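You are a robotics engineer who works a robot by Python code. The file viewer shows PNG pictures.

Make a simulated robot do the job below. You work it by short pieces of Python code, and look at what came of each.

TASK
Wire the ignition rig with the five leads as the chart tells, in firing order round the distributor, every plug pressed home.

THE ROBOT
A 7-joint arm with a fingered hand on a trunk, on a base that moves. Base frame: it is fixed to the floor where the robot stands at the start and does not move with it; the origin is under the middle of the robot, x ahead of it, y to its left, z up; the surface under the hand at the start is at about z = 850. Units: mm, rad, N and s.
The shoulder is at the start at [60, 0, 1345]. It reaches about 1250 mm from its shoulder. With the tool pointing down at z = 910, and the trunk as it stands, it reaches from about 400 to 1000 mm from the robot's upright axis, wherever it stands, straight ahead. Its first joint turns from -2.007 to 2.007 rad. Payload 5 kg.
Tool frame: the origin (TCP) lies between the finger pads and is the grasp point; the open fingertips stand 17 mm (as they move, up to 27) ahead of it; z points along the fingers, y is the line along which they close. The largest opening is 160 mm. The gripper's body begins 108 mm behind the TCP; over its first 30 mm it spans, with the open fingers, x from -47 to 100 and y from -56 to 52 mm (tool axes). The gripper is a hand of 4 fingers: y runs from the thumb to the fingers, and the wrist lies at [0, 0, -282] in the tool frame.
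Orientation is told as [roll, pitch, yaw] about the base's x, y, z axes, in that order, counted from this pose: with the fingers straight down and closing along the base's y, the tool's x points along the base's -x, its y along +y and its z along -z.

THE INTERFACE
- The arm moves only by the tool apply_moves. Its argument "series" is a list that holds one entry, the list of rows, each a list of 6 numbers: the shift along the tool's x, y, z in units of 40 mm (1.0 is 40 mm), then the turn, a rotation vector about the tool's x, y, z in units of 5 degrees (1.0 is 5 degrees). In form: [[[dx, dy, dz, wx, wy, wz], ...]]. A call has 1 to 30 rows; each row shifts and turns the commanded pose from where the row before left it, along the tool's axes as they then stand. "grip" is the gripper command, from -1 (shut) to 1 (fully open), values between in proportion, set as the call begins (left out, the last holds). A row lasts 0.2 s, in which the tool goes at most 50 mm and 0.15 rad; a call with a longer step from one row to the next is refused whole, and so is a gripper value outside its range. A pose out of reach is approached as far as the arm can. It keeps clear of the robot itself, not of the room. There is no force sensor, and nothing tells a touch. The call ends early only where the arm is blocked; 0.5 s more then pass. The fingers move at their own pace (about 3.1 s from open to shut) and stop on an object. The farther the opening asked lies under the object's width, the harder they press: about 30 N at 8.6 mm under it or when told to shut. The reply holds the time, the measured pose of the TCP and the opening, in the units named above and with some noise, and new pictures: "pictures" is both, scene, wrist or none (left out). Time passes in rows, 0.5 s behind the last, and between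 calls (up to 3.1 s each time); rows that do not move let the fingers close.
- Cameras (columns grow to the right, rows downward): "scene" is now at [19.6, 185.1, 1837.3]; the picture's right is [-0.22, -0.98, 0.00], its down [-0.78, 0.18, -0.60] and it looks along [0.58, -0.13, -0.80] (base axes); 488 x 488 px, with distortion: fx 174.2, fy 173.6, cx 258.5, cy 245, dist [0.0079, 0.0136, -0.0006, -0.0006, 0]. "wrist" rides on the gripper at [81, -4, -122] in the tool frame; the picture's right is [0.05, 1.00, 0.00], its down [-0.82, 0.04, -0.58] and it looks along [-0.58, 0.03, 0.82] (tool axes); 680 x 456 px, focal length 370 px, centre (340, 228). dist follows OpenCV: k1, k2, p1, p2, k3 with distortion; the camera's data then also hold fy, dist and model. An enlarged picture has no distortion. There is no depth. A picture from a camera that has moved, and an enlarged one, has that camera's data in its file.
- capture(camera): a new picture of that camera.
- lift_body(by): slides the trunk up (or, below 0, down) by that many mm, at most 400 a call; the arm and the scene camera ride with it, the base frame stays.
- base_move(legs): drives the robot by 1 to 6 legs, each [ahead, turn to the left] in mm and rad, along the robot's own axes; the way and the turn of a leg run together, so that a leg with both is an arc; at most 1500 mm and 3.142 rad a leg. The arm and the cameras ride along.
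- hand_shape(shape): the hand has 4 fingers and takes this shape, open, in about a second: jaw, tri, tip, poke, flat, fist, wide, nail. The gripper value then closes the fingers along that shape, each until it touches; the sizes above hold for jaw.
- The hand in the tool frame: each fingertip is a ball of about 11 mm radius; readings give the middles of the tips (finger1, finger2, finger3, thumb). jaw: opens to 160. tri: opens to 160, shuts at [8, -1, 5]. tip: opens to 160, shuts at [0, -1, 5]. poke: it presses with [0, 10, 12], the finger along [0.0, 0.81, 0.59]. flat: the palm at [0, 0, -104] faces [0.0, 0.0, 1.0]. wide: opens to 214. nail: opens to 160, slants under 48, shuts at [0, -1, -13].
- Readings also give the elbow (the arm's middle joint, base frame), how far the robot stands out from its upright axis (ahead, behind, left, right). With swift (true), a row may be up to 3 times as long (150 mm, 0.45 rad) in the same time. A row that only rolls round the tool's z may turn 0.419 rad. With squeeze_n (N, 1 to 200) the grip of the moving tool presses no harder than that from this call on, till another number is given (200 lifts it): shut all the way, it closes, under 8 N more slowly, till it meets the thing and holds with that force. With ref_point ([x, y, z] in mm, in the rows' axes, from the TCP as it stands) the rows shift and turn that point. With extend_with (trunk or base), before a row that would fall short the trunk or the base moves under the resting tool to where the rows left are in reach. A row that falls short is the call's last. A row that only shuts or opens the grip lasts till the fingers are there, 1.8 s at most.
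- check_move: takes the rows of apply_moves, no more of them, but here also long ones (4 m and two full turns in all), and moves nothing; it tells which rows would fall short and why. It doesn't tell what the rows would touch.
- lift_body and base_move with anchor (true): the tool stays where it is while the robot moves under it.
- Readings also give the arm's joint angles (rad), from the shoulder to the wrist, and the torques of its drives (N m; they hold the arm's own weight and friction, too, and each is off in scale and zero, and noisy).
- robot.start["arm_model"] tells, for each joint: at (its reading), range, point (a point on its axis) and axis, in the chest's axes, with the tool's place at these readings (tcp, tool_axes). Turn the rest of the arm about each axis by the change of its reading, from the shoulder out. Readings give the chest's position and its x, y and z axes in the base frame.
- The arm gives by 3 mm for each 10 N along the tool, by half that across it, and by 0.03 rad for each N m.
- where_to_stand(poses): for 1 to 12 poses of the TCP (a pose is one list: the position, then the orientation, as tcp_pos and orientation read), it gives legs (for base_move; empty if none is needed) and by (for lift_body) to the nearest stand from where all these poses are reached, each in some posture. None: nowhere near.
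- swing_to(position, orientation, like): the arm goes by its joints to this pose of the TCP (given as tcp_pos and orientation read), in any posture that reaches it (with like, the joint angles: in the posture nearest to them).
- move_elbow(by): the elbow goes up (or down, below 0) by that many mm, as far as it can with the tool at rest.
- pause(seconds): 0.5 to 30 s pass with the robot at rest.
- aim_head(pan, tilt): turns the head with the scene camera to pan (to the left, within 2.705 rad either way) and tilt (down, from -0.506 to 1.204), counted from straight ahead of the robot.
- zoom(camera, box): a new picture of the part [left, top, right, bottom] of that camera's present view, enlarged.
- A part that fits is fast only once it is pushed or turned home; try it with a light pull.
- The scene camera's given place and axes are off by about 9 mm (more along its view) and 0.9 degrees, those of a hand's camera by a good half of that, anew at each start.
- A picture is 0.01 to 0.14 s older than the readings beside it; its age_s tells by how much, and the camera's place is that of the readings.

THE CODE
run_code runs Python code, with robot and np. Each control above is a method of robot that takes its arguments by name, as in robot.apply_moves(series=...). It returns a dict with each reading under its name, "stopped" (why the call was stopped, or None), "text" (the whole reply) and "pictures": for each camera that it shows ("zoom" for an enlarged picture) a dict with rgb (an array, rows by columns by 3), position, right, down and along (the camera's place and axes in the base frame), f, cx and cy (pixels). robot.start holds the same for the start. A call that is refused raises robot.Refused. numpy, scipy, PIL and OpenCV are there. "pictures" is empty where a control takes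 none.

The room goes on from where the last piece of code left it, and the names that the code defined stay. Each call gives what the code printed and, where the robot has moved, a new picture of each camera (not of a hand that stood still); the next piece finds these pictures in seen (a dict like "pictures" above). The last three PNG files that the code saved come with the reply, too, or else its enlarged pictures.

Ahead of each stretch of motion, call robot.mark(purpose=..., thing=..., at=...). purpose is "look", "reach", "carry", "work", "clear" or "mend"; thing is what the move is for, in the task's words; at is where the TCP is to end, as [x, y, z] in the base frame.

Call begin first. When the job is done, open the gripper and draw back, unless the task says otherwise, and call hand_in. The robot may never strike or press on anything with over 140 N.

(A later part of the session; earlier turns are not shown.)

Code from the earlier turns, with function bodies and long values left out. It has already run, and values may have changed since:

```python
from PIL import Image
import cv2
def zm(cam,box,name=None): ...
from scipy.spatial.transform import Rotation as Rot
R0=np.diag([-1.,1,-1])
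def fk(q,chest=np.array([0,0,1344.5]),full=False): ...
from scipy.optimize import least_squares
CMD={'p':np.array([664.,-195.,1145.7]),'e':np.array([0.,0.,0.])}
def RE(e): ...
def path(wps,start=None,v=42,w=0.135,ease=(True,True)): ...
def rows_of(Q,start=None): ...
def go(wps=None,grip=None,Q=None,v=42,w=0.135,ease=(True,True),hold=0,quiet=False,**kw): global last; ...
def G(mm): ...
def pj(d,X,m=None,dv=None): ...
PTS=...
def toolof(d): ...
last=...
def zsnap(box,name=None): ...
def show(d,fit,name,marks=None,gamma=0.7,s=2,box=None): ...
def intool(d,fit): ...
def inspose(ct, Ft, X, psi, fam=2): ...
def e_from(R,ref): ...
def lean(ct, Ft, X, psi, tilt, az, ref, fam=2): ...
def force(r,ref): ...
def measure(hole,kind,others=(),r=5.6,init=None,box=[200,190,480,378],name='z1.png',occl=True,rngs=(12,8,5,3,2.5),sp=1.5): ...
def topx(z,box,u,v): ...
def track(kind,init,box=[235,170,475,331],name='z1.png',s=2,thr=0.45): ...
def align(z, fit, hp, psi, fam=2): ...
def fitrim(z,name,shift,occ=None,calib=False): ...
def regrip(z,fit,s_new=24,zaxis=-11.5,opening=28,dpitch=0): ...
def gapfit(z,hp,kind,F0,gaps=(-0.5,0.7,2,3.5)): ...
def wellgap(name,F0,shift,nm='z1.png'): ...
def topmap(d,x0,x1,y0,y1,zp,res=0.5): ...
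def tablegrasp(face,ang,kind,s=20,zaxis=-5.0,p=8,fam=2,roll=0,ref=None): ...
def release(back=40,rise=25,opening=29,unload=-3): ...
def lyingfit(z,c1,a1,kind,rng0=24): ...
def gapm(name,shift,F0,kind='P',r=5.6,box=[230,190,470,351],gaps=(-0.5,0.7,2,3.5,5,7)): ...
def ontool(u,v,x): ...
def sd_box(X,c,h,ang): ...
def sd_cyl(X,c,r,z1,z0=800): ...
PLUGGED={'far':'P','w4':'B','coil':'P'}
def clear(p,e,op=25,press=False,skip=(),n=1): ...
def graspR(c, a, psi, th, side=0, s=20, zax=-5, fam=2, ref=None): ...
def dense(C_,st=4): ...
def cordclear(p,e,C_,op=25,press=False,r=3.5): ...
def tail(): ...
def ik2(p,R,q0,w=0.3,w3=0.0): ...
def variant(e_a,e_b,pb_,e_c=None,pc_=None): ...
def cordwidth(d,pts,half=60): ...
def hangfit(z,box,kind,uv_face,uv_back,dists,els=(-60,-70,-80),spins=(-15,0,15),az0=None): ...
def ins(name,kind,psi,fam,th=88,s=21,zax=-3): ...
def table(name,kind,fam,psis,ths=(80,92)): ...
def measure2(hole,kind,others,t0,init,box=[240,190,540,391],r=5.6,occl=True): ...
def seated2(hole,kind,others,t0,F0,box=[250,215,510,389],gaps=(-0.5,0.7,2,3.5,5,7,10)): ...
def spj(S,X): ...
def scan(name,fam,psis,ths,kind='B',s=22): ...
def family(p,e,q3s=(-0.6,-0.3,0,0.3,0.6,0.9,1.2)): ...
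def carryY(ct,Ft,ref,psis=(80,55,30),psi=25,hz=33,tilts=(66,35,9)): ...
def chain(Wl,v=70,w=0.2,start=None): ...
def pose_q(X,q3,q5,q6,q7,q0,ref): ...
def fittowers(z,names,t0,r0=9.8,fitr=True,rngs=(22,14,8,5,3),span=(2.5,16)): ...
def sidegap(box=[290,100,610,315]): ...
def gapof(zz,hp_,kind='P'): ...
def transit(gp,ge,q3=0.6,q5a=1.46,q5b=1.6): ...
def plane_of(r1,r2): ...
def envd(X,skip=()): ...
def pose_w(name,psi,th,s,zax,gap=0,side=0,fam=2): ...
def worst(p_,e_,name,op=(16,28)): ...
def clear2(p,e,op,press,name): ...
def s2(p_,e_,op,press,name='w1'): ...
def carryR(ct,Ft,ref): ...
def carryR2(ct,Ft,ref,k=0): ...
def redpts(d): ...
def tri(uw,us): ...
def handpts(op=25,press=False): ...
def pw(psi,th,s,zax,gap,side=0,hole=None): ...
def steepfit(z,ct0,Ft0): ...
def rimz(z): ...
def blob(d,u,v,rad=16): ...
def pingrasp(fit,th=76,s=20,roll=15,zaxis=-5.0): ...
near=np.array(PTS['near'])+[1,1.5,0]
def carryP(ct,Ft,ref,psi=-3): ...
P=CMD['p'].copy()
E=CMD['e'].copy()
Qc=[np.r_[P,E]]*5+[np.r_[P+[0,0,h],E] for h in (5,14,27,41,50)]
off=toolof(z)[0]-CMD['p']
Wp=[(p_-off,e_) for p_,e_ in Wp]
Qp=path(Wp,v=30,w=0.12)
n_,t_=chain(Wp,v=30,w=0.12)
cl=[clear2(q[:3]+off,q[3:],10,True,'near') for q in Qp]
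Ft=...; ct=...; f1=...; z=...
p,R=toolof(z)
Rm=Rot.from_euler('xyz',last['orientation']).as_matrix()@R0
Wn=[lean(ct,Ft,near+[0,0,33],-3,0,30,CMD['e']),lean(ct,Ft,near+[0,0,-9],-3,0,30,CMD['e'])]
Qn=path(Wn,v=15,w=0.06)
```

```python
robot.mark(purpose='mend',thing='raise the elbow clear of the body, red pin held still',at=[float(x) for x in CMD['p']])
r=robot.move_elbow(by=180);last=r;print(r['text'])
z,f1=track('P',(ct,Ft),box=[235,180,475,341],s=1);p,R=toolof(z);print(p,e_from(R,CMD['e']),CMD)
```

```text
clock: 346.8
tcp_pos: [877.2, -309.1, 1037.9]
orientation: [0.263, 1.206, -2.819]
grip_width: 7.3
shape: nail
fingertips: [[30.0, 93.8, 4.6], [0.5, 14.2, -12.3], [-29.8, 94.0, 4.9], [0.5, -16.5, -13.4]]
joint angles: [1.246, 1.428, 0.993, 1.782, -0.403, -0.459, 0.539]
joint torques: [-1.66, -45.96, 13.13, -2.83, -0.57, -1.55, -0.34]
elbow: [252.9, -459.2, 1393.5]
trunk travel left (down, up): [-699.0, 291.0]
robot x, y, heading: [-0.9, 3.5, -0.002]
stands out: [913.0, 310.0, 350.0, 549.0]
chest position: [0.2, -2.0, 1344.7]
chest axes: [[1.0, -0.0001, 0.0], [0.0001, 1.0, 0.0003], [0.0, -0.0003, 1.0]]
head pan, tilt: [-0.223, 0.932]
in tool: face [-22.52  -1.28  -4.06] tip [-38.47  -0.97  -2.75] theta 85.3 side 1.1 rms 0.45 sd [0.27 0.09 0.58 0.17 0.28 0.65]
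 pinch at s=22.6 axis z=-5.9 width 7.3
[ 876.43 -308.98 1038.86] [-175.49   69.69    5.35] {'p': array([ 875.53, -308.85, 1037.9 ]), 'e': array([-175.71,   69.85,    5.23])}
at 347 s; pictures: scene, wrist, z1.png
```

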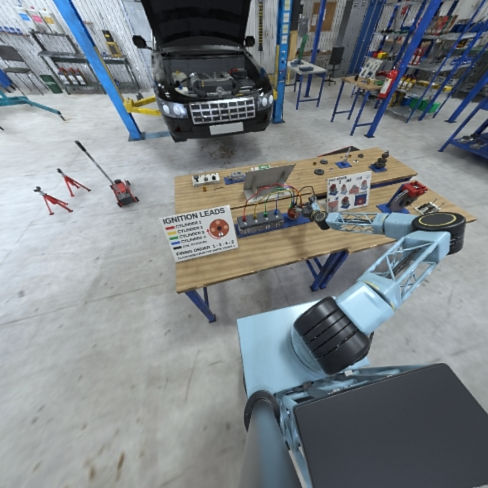

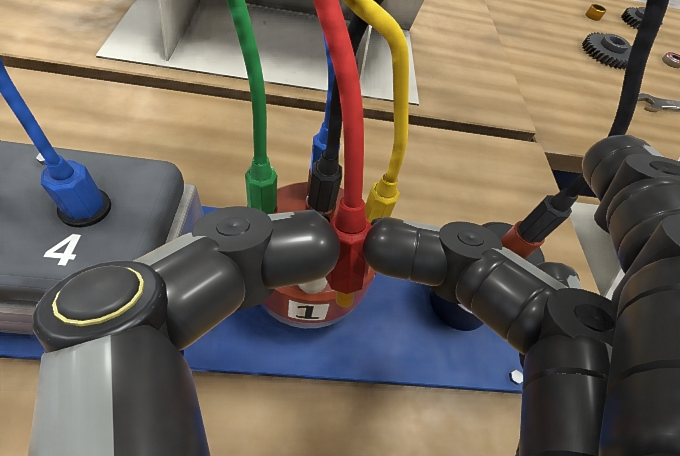

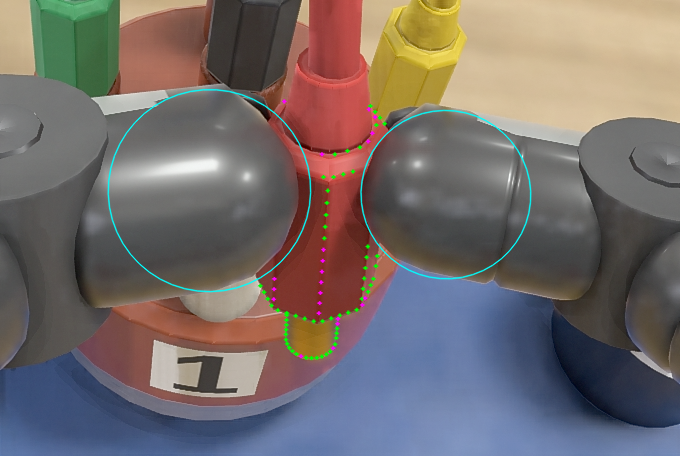

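```python
ct,Ft=intool(z,f1)
for psi in (0,-3,-6): print(psi,[clear2(*inspose(ct,Ft,near+[0,0,g],psi,2),8,True,'near') for g in (33,0)])
P_,E_=align(z,f1,near,-4);print(P_,E_)
Wn=[(P_+[0,0,33],E_)];Qn=path(Wn,v=15,w=0.07);t_=robot.check_move(series=[rows_of(Qn)])['text'];print(t_)
robot.mark(purpose='carry',thing='red lead, pin to the white tower 1 of the distributor',at=[float(x) for x in Wn[0][0]])
r=go(Q=Qn)
z,f1,hp=measure('near','P',(),init=(ct,Ft),box=[220,190,460,351]);print(hp)
```

```text
0 [((27.2, 'plug_centre', 'th0'), (28, 'left')), ((11.8, 'near', 'th0'), (28, 'left'))]
-3 [((26.6, 'plug_centre', 'th0'), (26, 'left')), ((11.8, 'near', 'th0'), (26, 'left'))]
-6 [((26.0, 'plug_centre', 'th0'), (24, 'left')), ((11.8, 'near', 'th0'), (24, 'left'))]
[ 902.11 -299.86  989.74] [-184.21   85.45   -1.24]
every row is in reach
fingertips at the last pose, as now bent (base frame): [[903.0, -395.0, 1051.0], [890.0, -313.0, 1024.0], [898.0, -393.0, 991.0], [890.0, -282.0, 1025.0]]
rows 7 t 348.5 tcp [903.5, -300.3, 1022.1] err [ 1.39 -0.44 -0.64] rot [-0.36  0.37  0.02] w 7.2 
 q [1.267, 1.735, 1.115, 1.71, -0.67, -0.67, 0.597] tq [0.9, -44.64, 15.23, 3.13, -0.96, -1.75, -0.27] 
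 tips [0.5, 14.2, -12.3] [0.5, -16.5, -13.4] chest [0.5, -1.7, 1344.7]
in tool: face [-23.24  -1.3   -3.48] tip [-39.2   -1.07  -2.43] theta 86.2 side 0.8 rms 0.44 sd [0.37 0.07 0.44 0.17 0.27 0.52]
rig shift [ 3.    2.57 -0.35  0.   -0.   -0.  ] rms 0.05 | tip-hole [-1.29 -0.34 15.48] face-hole [-0.95 -0.4  31.48] axis [-0.02  0.   -1.  ] tool-cmd [ 1.53  0.6  -0.18]
[ 899.25 -296.81  968.26]
at 349 s; pictures: scene, wrist, z1.png
```

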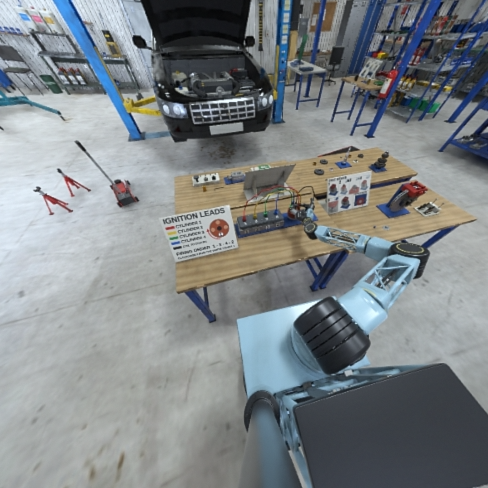

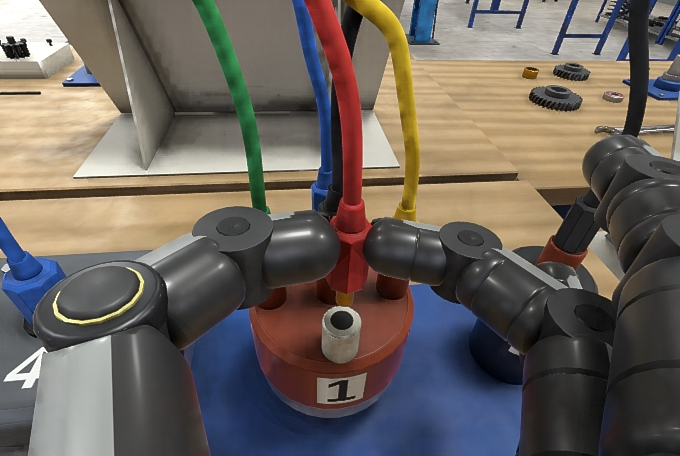

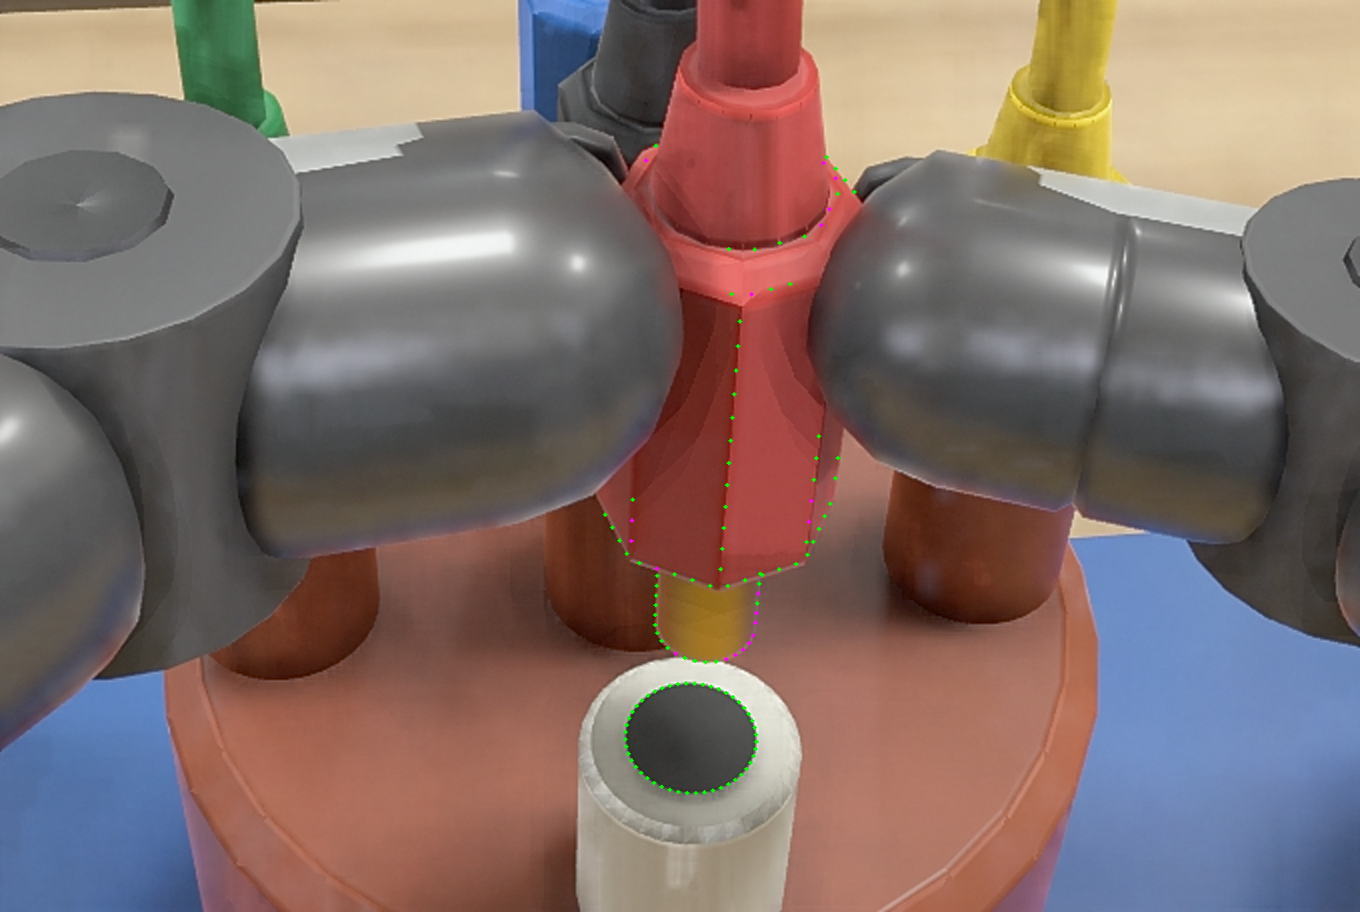

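```python
print(last['elbow'],last['chest position'])
ch=np.array(last['chest position']);q0=np.array(last['joint angles'])
def ik3(Pt,Rt,q3,q0):
    def f(x):
        q=np.r_[x[0],x[1],q3,x[2:]];p_,R_=fk(q,ch)[:2];return np.r_[p_-Pt,200*Rot.from_matrix(R_@Rt.T).as_rotvec()]
    s=least_squares(f,np.r_[q0[:2],q0[3:]]);q=np.r_[s.x[:2],q3,s.x[2:]];return q,fk(q,ch,True)[2][3]
for dz in (0,-33):
  for q3 in (0.9,1.0,1.115,1.2,1.3,1.37):
    q,el=ik3(CMD['p']+[0,0,dz],RE(CMD['e']),q3,q0);print(dz,np.round(q,2),np.round(el))
print(fk(np.array([1.408,1.822,1.368,1.784,0.276,-0.424,-0.572]),ch,True)[2][:4])
print(robot.start['arm_model'])
```

```text
[244.3, -454.1, 1244.7] [0.5, -1.7, 1344.7]
0 [ 1.14  1.54  0.9   1.71 -0.69 -0.84  0.89] [ 298. -443. 1333.]
0 [ 1.21  1.63  1.    1.71 -0.69 -0.76  0.77] [ 272. -453. 1293.]
0 [ 1.27  1.74  1.12  1.71 -0.68 -0.68  0.6 ] [ 242. -457. 1242.]
0 [ 1.31  1.83  1.2   1.71 -0.65 -0.61  0.46] [ 222. -454. 1201.]
0 [ 1.35  1.94  1.3   1.71 -0.59 -0.54  0.27] [ 202. -442. 1152.]
0 [ 1.37  2.03  1.37  1.71 -0.53 -0.49  0.12] [ 190. -429. 1118.]
-33 [ 1.14  1.61  0.9   1.67 -0.74 -0.83  0.89] [ 297. -441. 1300.]
-33 [ 1.21  1.69  1.    1.67 -0.75 -0.75  0.77] [ 270. -449. 1260.]
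-33 [ 1.27  1.81  1.12  1.67 -0.75 -0.66  0.61] [ 239. -450. 1210.]
-33 [ 1.31  1.9   1.2   1.67 -0.73 -0.59  0.48] [ 219. -444. 1170.]
-33 [ 1.35  2.01  1.3   1.67 -0.67 -0.51  0.3 ] [ 198. -430. 1123.]
-33 [ 1.37  2.09  1.37  1.67 -0.61 -0.45  0.14] [ 186. -415. 1091.]
[[  60.4    -1.7  1244.8 ]
 [  60.4    -1.71 1344.8 ]
 [  83.89 -144.85 1307.57]
 [ 180.08 -469.84 1212.34]]
{'at': [0.5777, 0.57962, 0.34296, 1.86995, -0.27559, 0.7381, -1.6523], 'range': [[-1.95477, 1.95477], [-0.31416, 2.70526], [-2.56563, 2.56563], [0.03491, 2.56563], [-2.86234, 2.86234], [-2.00713, 2.00713], [-3.00197, 3.00197]], 'point': [[59.9, 0.0, -99.9], [59.9, 0.0, 0.1], [128.6, -44.8, 125.4], [325.3, -155.7, 395.5], [454.0, -177.9, 314.4], [664.3, -194.8, 82.8], [664.3, -194.8, 12.8]], 'axis': [[0.0001, 0.0, -1.0], [0.5462, 0.8377, 0.0], [0.4587, -0.2991, 0.8367], [0.2787, 0.9426, 0.1841], [0.6711, -0.054, -0.7394], [0.0813, 0.9967, 0.001], [0.0006, 0.0009, -1.0]], 'slides': [False, False, False, False, False, False, False], 'tcp': [664.4, -194.6, -199.0], 'tool_axes': [[-1.0, -0.0001, -0.0006], [-0.0001, 1.0, 0.0009], [0.0006, 0.0009, -1.0]]}
at 349 s; pictures: none, as the robot has not moved
```

```python
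ct,Ft=intool(z,f1);P_,E_=align(z,f1,hp,-4);print(P_,E_,CMD)
r=go([(P_+[0,0,19],E_)],v=7,w=0.03);print(r['elbow'])
z,f1,hp2=measure('near','P',(),init=(ct,Ft),box=[230,190,470,351]);print(hp2)
```

```text
[ 902.59 -299.37  991.38] [-184.14   86.65   -1.12] {'p': array([ 902.11, -299.86, 1022.74]), 'e': array([-184.21,   85.45,   -1.24])}
rows 4 t 349.6 tcp [904.0, -299.7, 1011.8] err [ 1.41 -0.33  1.42] rot [-0.19  0.44  0.07] w 7.2 
 q [1.271, 1.773, 1.119, 1.688, -0.735, -0.67, 0.62] tq [-0.14, -43.41, 14.67, 2.55, -0.98, -1.73, -0.23] 
 tips [0.5, 14.2, -12.3] [0.5, -16.5, -13.4] chest [0.4, -1.7, 1344.7]
[242.5, -452.1, 1227.0]
in tool: face [-23.09  -1.3   -3.74] tip [-39.06  -1.05  -2.73] theta 86.4 side 0.9 rms 0.34 sd [0.38 0.07 0.43 0.16 0.26 0.52]
rig shift [ 1.14  3.1  -0.62  0.    0.   -0.  ] rms 0.04 | tip-hole [ 0.75 -0.93  4.81] face-hole [ 0.79 -0.93 20.81] axis [-0.  0. -1.] tool-cmd [0.71 0.14 1.2 ]
[ 897.39 -296.27  967.99]
at 350 s; pictures: scene, wrist, z1.png
```

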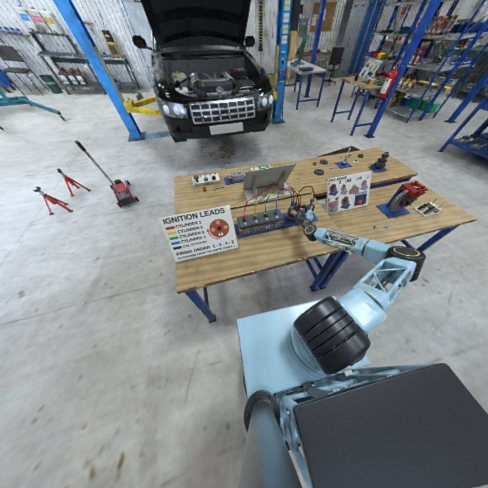

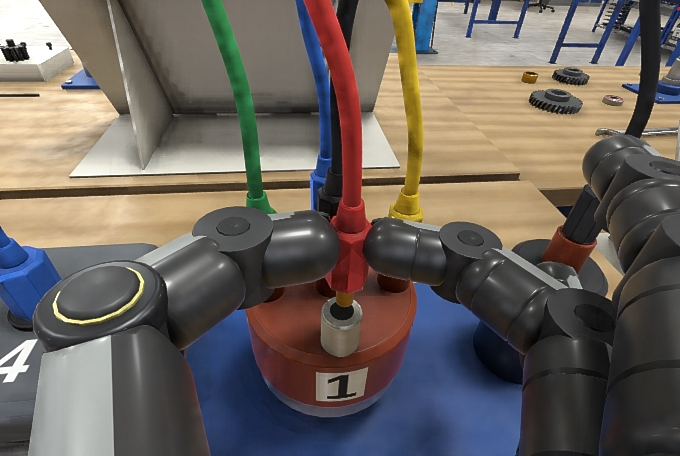

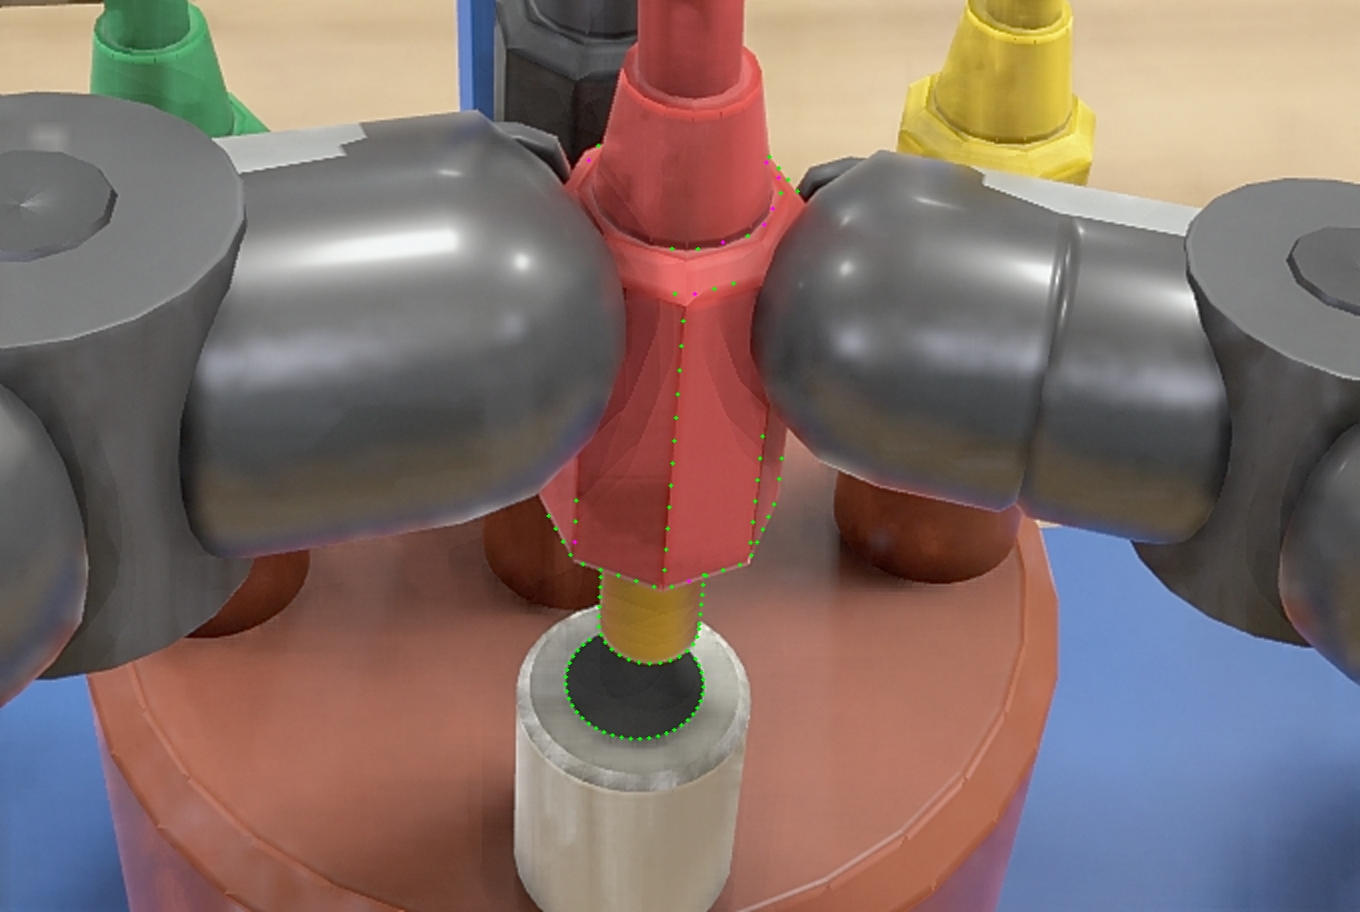

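```python
ct,Ft=intool(z,f1);hp=hp2;F0=f1['F'].copy();ref=last;P=CMD['p'].copy();E=CMD['e'].copy();Pc=P+[-0.75,0.95,0]
robot.mark(purpose='work',thing='red lead, press the pin into the white tower 1',at=[float(x) for x in Pc+[0,0,-30]])
r=go(Q=np.array([np.r_[Pc+[0,0,-d],E] for d in (1,2.8,5.5,9,13,17,20)]));print('force',force(r,ref),r['elbow'])
z,f1,hp2=gapm('near',hp-PTS['near'],F0,gaps=(-0.5,0.7,2,3.5,5,7,10,13))
```

```text
rows 7 t 351.3 tcp [902.9, -299.1, 995.8] err [ 1.06 -0.68  5.42] rot [-0.19  0.26 -0.04] w 7.3 
 q [1.267, 1.799, 1.112, 1.665, -0.768, -0.67, 0.635] tq [-1.02, -36.11, 7.95, 1.6, 0.35, 0.62, -0.41] 
 tips [0.5, 14.2, -12.3] [0.5, -16.5, -13.4] chest [-0.1, 0.5, 1344.5]
force [-2.21 -1.04 11.34] [241.7, -448.4, 1212.7]
in tool: face [-15.11  -3.62  -3.12] tip [-31.06  -3.29  -1.89] theta 85.6 side 1.2 rms 1.44 sd [0.09 0.04 0.12 0.14 0.31 1.2 ]
GAP face-hole [ 0.01  0.54 13.71] axis [ 0.01 -0.01 -1.  ] tool-cmd [-0.64 -1.45  6.14]
Traceback (most recent call last):
  File "code240", line 4, in <module>
    z,f1,hp2=gapm('near',hp-PTS['near'],F0,gaps=(-0.5,0.7,2,3.5,5,7,10,13))
             ~~~~^^^^^^^^^^^^^^^^^^^^^^^^^^^^^^^^^^^^^^^^^^^^^^^^^^^^^^^^^^
  File "code84", line 9, in gapm
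    show(z,[f1],'z1.png',gamma=0.6,marks=[ring(z,hp,10.0)]);return z,f1,hp
                                          ~~~~^^^^^^^^^^^
TypeError: 'numpy.ndarray' object is not callable
at 351 s; pictures: scene, wrist, 947_zoom.png
```

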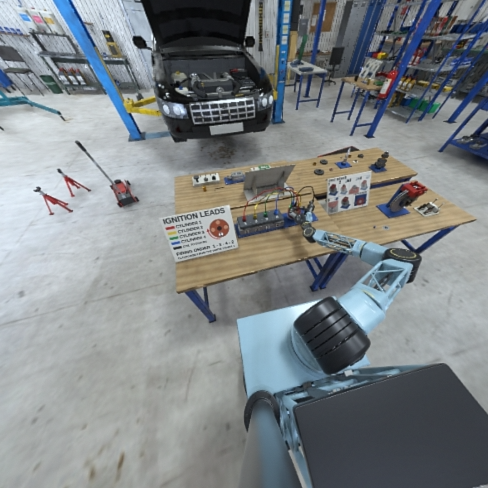

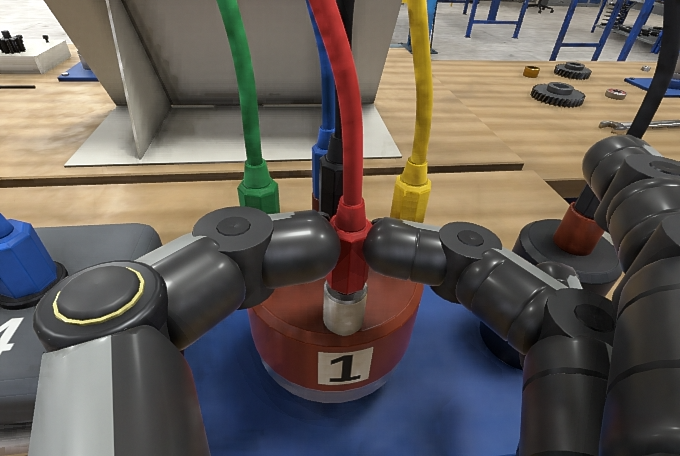

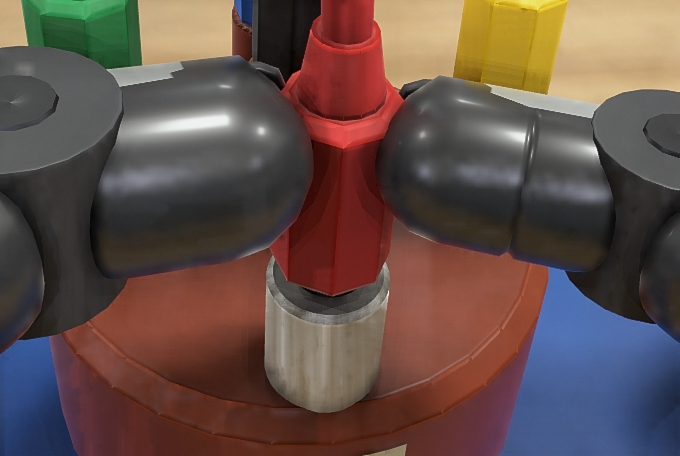

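```python
def ring(z,hp,r):
    t=np.linspace(0,2*np.pi,60);return pj(z,hp+r*np.c_[np.cos(t),np.sin(t),0*t])
P=CMD['p'].copy()
r=go(Q=np.array([np.r_[P+[0,0,-d],E] for d in (0.8,2.5,4.8,7,9,10.5)]),grip=-1,squeeze_n=200);print('force',force(r,ref),r['elbow'])
zA=zsnap([285,240,405,321]);show(zA,None,'z1.png',gamma=0.6,s=1.5);print(toolof(zA)[0]-CMD['p'])
```

```text
rows 6 t 352.6 tcp [902.2, -300.6, 989.8] err [ 0.36 -2.18  9.92] rot [-0.29  0.05  0.07] w 6.5 
 q [1.265, 1.812, 1.11, 1.655, -0.785, -0.67, 0.642] tq [-1.17, -29.38, 2.74, 0.35, 1.38, 3.0, -0.31] 
 tips [0.5, 14.2, -12.3] [0.5, -16.5, -13.4] chest [-1.6, -0.1, 1345.5]
force [-4.67 -1.8  21.42] [237.5, -448.3, 1209.7]
[ 0.9  -0.38 11.85]
at 353 s; pictures: scene, wrist, z1.png
```

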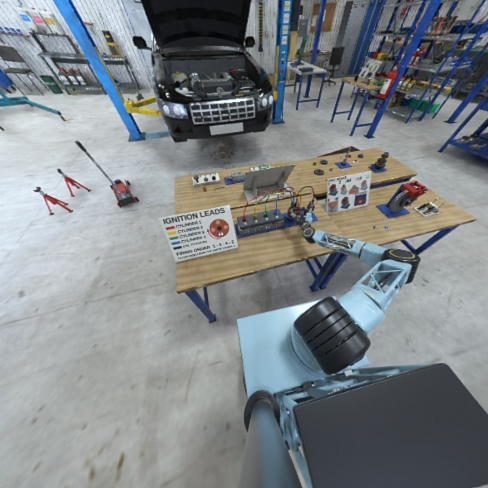

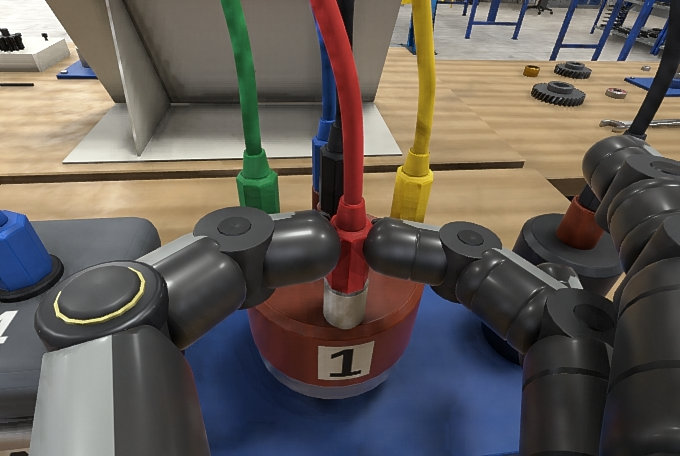

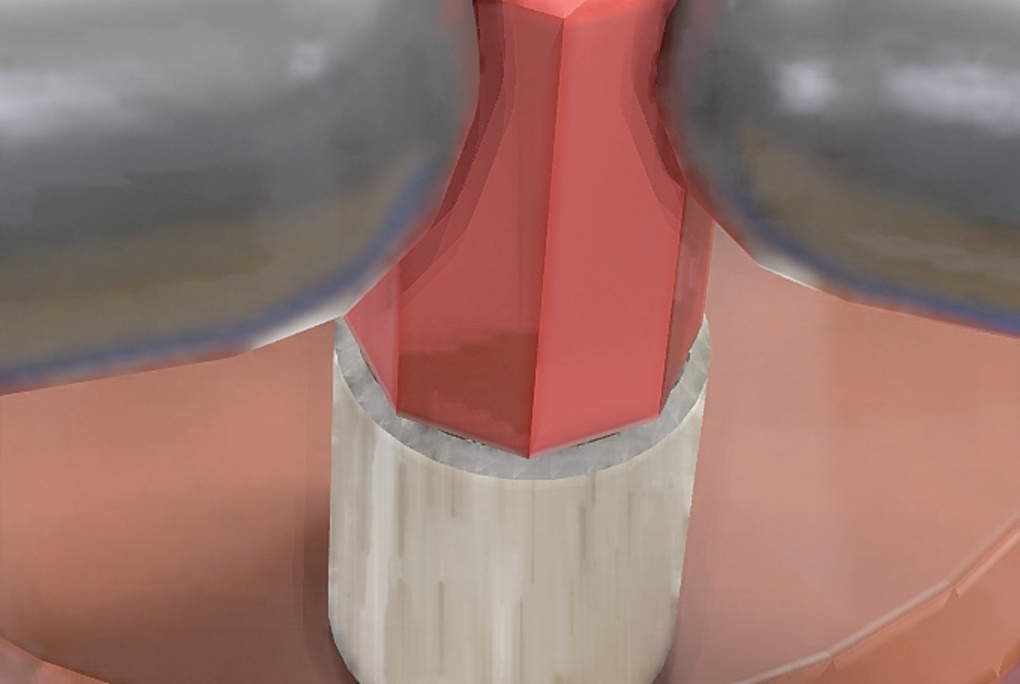

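```python
P=CMD['p'].copy()
robot.mark(purpose='work',thing='red pin, light pull to check it',at=[float(x) for x in P+[0,0,11.2]])
r=go(Q=np.array([np.r_[P+[0,0,11.2*f],E] for f in (0.25,0.6,0.87,1)]));print('force',force(r,ref),r['elbow'])
zB=zsnap([285,240,405,321]);show(zB,None,'z1.png',gamma=0.6,s=1.5);print(toolof(zB)[0]-CMD['p'])
PLUGGED['near']='P'
zs=zm('scene',[225,170,335,280],None);Image.fromarray(cv2.resize(np.ascontiguousarray(zs['rgb']),None,fx=2,fy=2,interpolation=cv2.INTER_CUBIC)).save('s2.png')
```

```text
rows 4 t 353.5 tcp [902.2, -300.5, 989.6] err [ 0.36 -2.08 -1.48] rot [-0.17  0.38  0.07] w 6.3 
 q [1.265, 1.803, 1.107, 1.662, -0.771, -0.672, 0.637] tq [-1.56, -42.54, 13.42, 4.02, -0.89, -1.21, -0.26] 
 tips [0.5, 14.2, -12.3] [0.5, -16.5, -13.4] chest [0.7, -0.4, 1344.2]
force [ 1.3  -1.93  0.93] [239.4, -447.5, 1210.9]
[ 1.2  -0.78 -0.12]
at 354 s; pictures: scene, wrist, z1.png, s2.png
```

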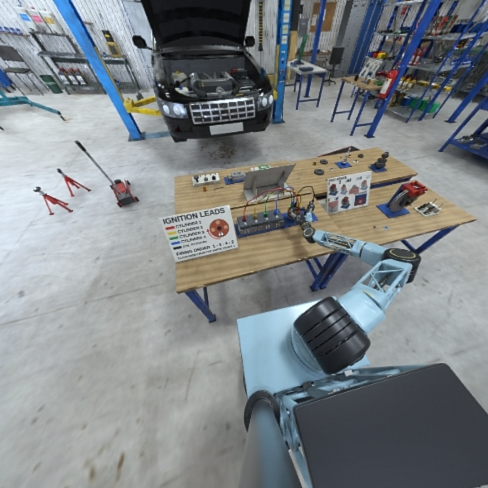

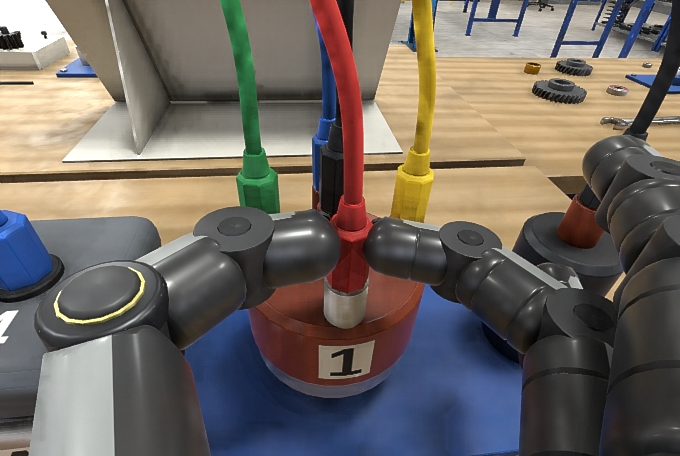

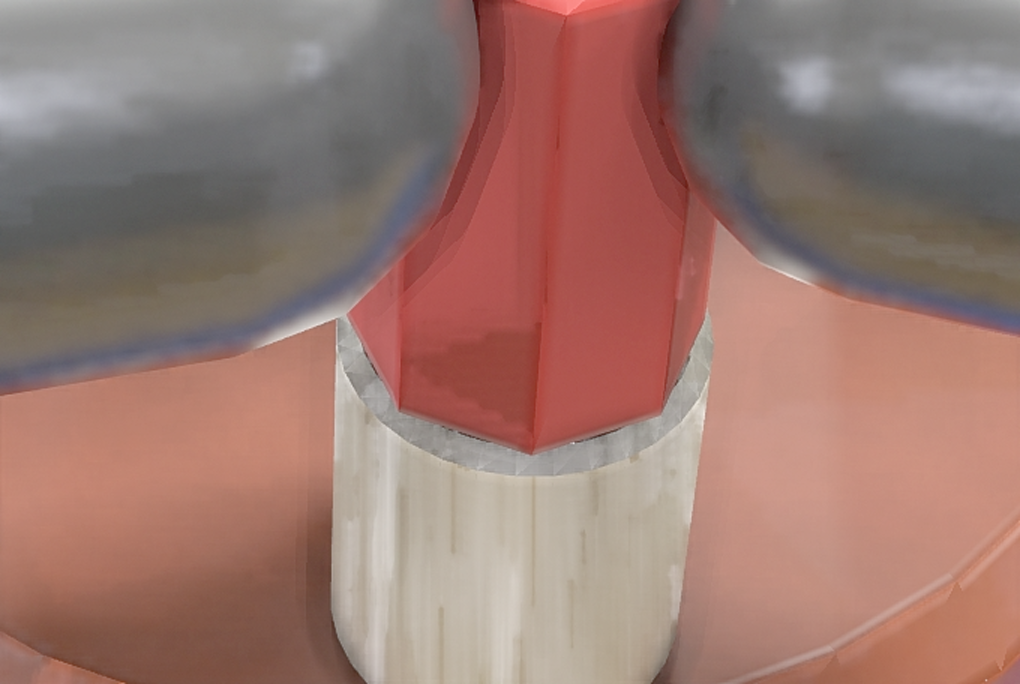

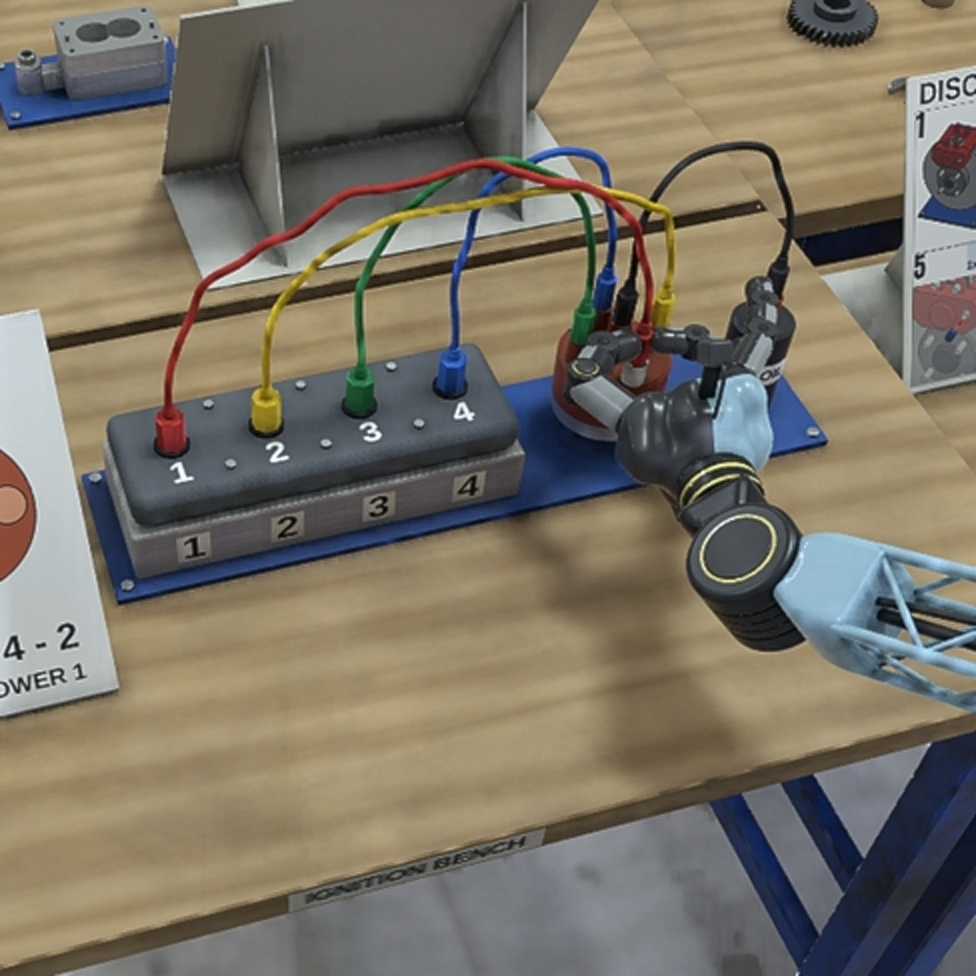

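```python
P=CMD['p'].copy();E=CMD['e'].copy();ch=np.array(last['chest position']);q0=np.array(last['joint angles'])
W=[(P+[-22,3,6],E+[0,-3,0]),(P+[-52,12,24],E+[0,-13,0]),(np.array([800,-260,1050.]),np.array([-185,57,0.])),(np.array([745,-235,1085.]),np.array([-185,42,0.]))]
Qr=path(W,v=24,w=0.09,ease=(True,True));q=q0
for k,x in enumerate(Qr):
    q,el=ik3(x[:3],RE(x[3:]),q0[2],q);op=30 if k<4 else min(160,30+11*(k-3))
    print(k,np.round(x),np.round(q,2),np.round(el),clear2(x[:3],x[3:],op,False,'near'))
print(robot.check_move(series=[rows_of(Qr)])['text'])
```

```text
0 [ 894. -298.  993. -184.   86.   -1.] [ 1.28  1.8   1.11  1.69 -0.75 -0.67  0.62] [ 234. -451. 1212.] ((18.1, 'near', 'f20'), (32, 'left'))
1 [ 880. -295.  997. -184.   84.   -1.] [ 1.31  1.78  1.11  1.75 -0.67 -0.66  0.55] [ 222. -459. 1222.] ((27.3, 'near', 'f20'), (46, 'left'))
2 [ 864. -292. 1005. -184.   79.   -1.] [ 1.33  1.72  1.11  1.82 -0.5  -0.65  0.44] [ 215. -468. 1250.] ((42.4, 'near', 'f20'), (61, 'left'))
3 [ 852. -287. 1014. -184.   74.   -1.] [ 1.34  1.66  1.11  1.87 -0.33 -0.65  0.35] [ 214. -473. 1283.] ((56.3, 'near', 'f20'), (73, 'left'))
4 [ 839. -281. 1023. -184.   70.   -1.] [ 1.33  1.58  1.11  1.93 -0.16 -0.65  0.27] [ 215. -476. 1318.] ((73.0, 'near', 'f20'), (87, 'left'))
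5 [ 825. -274. 1032. -185.   65.   -1.] [ 1.33  1.51  1.11  1.98  0.01 -0.67  0.2 ] [ 219. -476. 1356.] ((89.9, 'near', 'f20'), (101, 'left'))
6 [ 811. -266. 1042. -185.   61.   -0.] [ 1.31  1.43  1.11  2.02  0.17 -0.68  0.14] [ 225. -471. 1396.] ((107.5, 'near', 'f20'), (117, 'left'))
7 [ 796. -258. 1052. -185.   56.    0.] [ 1.3   1.35  1.11  2.05  0.33 -0.67  0.1 ] [ 229. -463. 1436.] ((126.1, 'near', 'f20'), (130, 'w4'))
8 [ 780. -251. 1063. -185.   51.    0.] [ 1.29  1.26  1.11  2.08  0.49 -0.65  0.05] [ 231. -453. 1476.] ((145.6, 'near', 'f20'), (140, 'w4'))
9 [ 763. -243. 1074. -185.   47.    0.] [ 1.28  1.18  1.11  2.1   0.65 -0.63 -0.02] [ 232. -439. 1515.] ((165.9, 'near', 'f20'), (153, 'w4'))
10 [ 751. -238. 1081. -185.   44.    0.] [ 1.27  1.13  1.11  2.12  0.77 -0.61 -0.07] [ 232. -428. 1541.] ((180.3, 'near', 'f20'), (164, 'w4'))
11 [ 745. -235. 1085. -185.   42.    0.] [ 1.27  1.1   1.11  2.12  0.83 -0.6  -0.1 ] [ 232. -423. 1553.] ((187.7, 'near', 'f20'), (169, 'w4'))
every row is in reach
fingertips at the last pose, as now bent (base frame): [[763.0, -331.0, 1103.0], [736.0, -248.0, 1095.0], [718.0, -327.0, 1063.0], [738.0, -217.0, 1096.0]]
at 354 s; pictures: scene, wrist
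```

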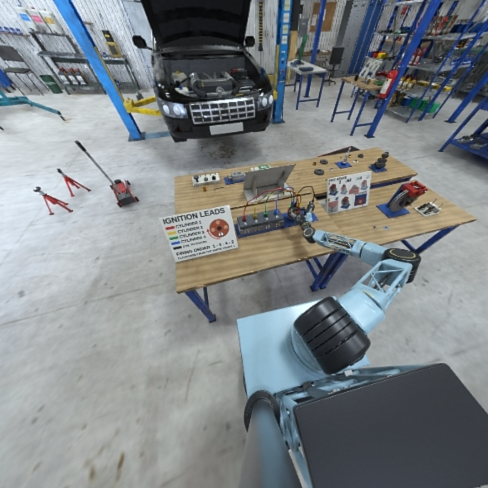

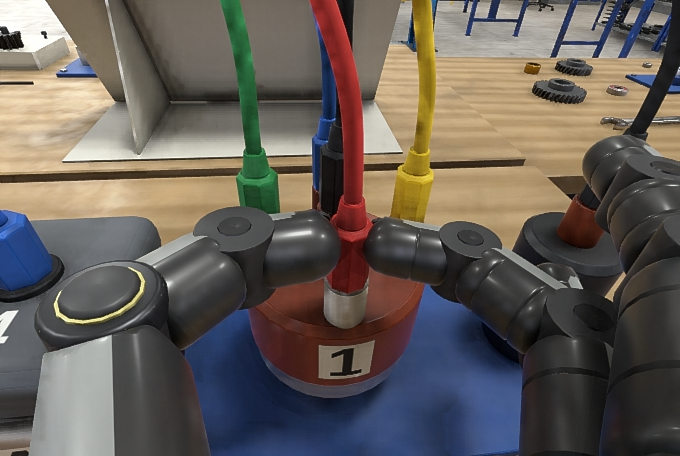

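```python
robot.mark(purpose='clear',thing='red pin, let go and draw back',at=[745.,-235.,1085.])
Q1_=np.vstack([np.r_[P+[0,0,-1],E],np.r_[P+[0,0,-1],E],np.r_[P+[-2,0,-0.5],E],Qr[:4]])
r=go(Q=Q1_,grip=G(60));print(r['elbow'])
zA=zsnap([270,110,450,231]);show(zA,None,'z1.png',gamma=0.55,s=2)
```

```text
rows 7 t 355.5 tcp [852.3, -286.2, 1014.2] err [0.11 1.1  0.66] rot [ 0.1   0.21 -0.18] w 59.0 
 q [1.281, 1.56, 1.025, 1.874, -0.375, -0.689, 0.513] tq [-0.19, -43.55, 13.43, 0.98, -0.97, -1.17, -0.35] 
 tips [0.1, 41.1, -3.3] [-0.2, -44.4, -3.3] chest [0.8, -0.6, 1344.5]
[239.5, -467.4, 1328.4]
at 356 s; pictures: scene, wrist, z1.png
```

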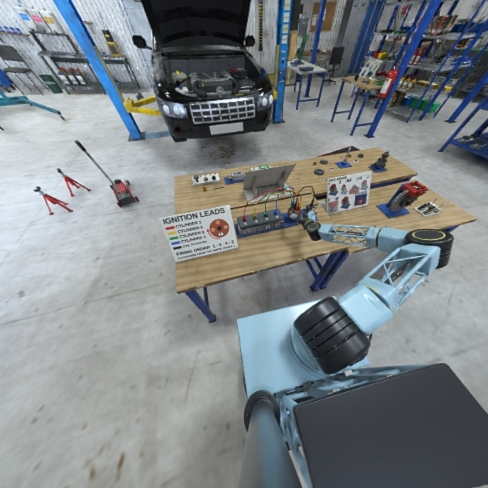

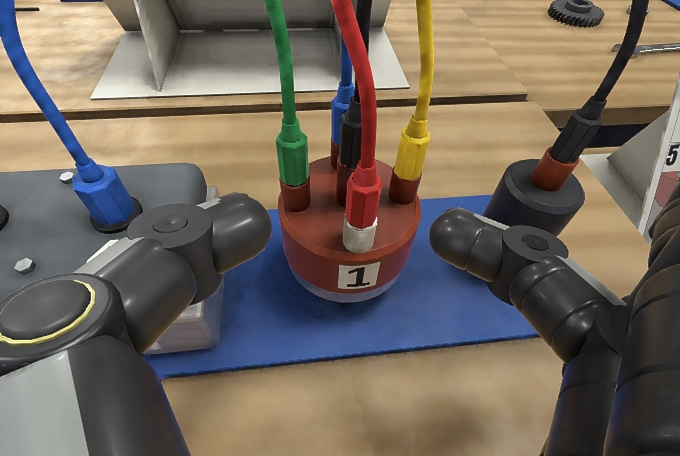

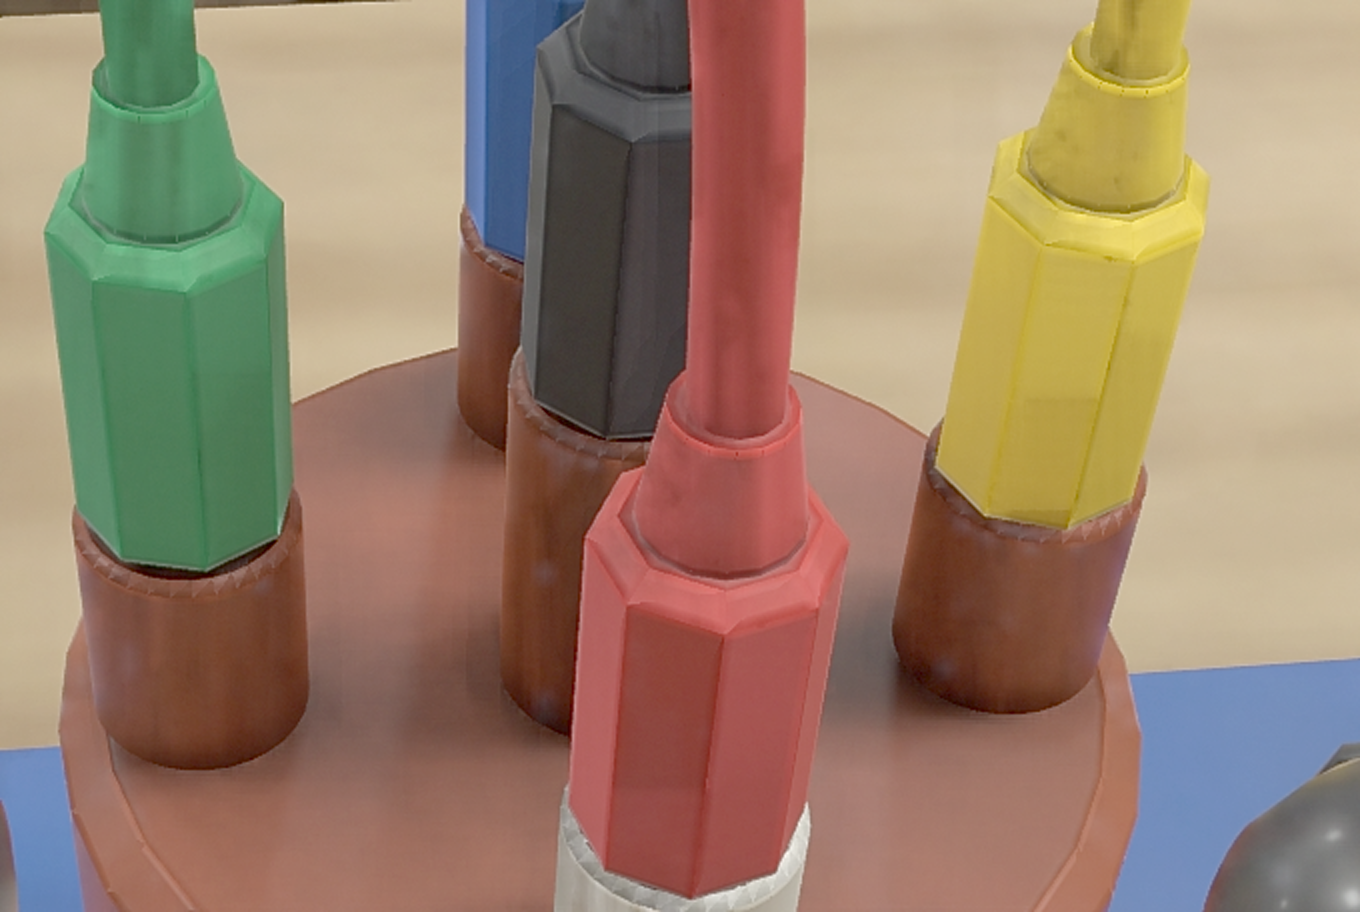

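```python
p,R=toolof(zA);ims=[];ZZ={}
for n in ('left','right','centre','near','coil','far'):
    uv=pj(seen['wrist'] if False else zsnap([0,0,680,456]),np.array(PTS[n])+[1,2,2]);b=[uv[0]-57,uv[1]-38,uv[0]+57,uv[1]+38];zz=zsnap(b);ZZ[n]=zz
    a=(255*(zz['rgb'][118:338,200:480]/255.)**0.55).astype(np.uint8);ims.append(cv2.resize(np.ascontiguousarray(a),None,fx=1.8,fy=1.8,interpolation=cv2.INTER_CUBIC))
Image.fromarray(np.vstack([np.hstack(ims[:3]),np.hstack(ims[3:])])).save('z1.png')
```

```text
at 356 s; pictures: z1.png
```

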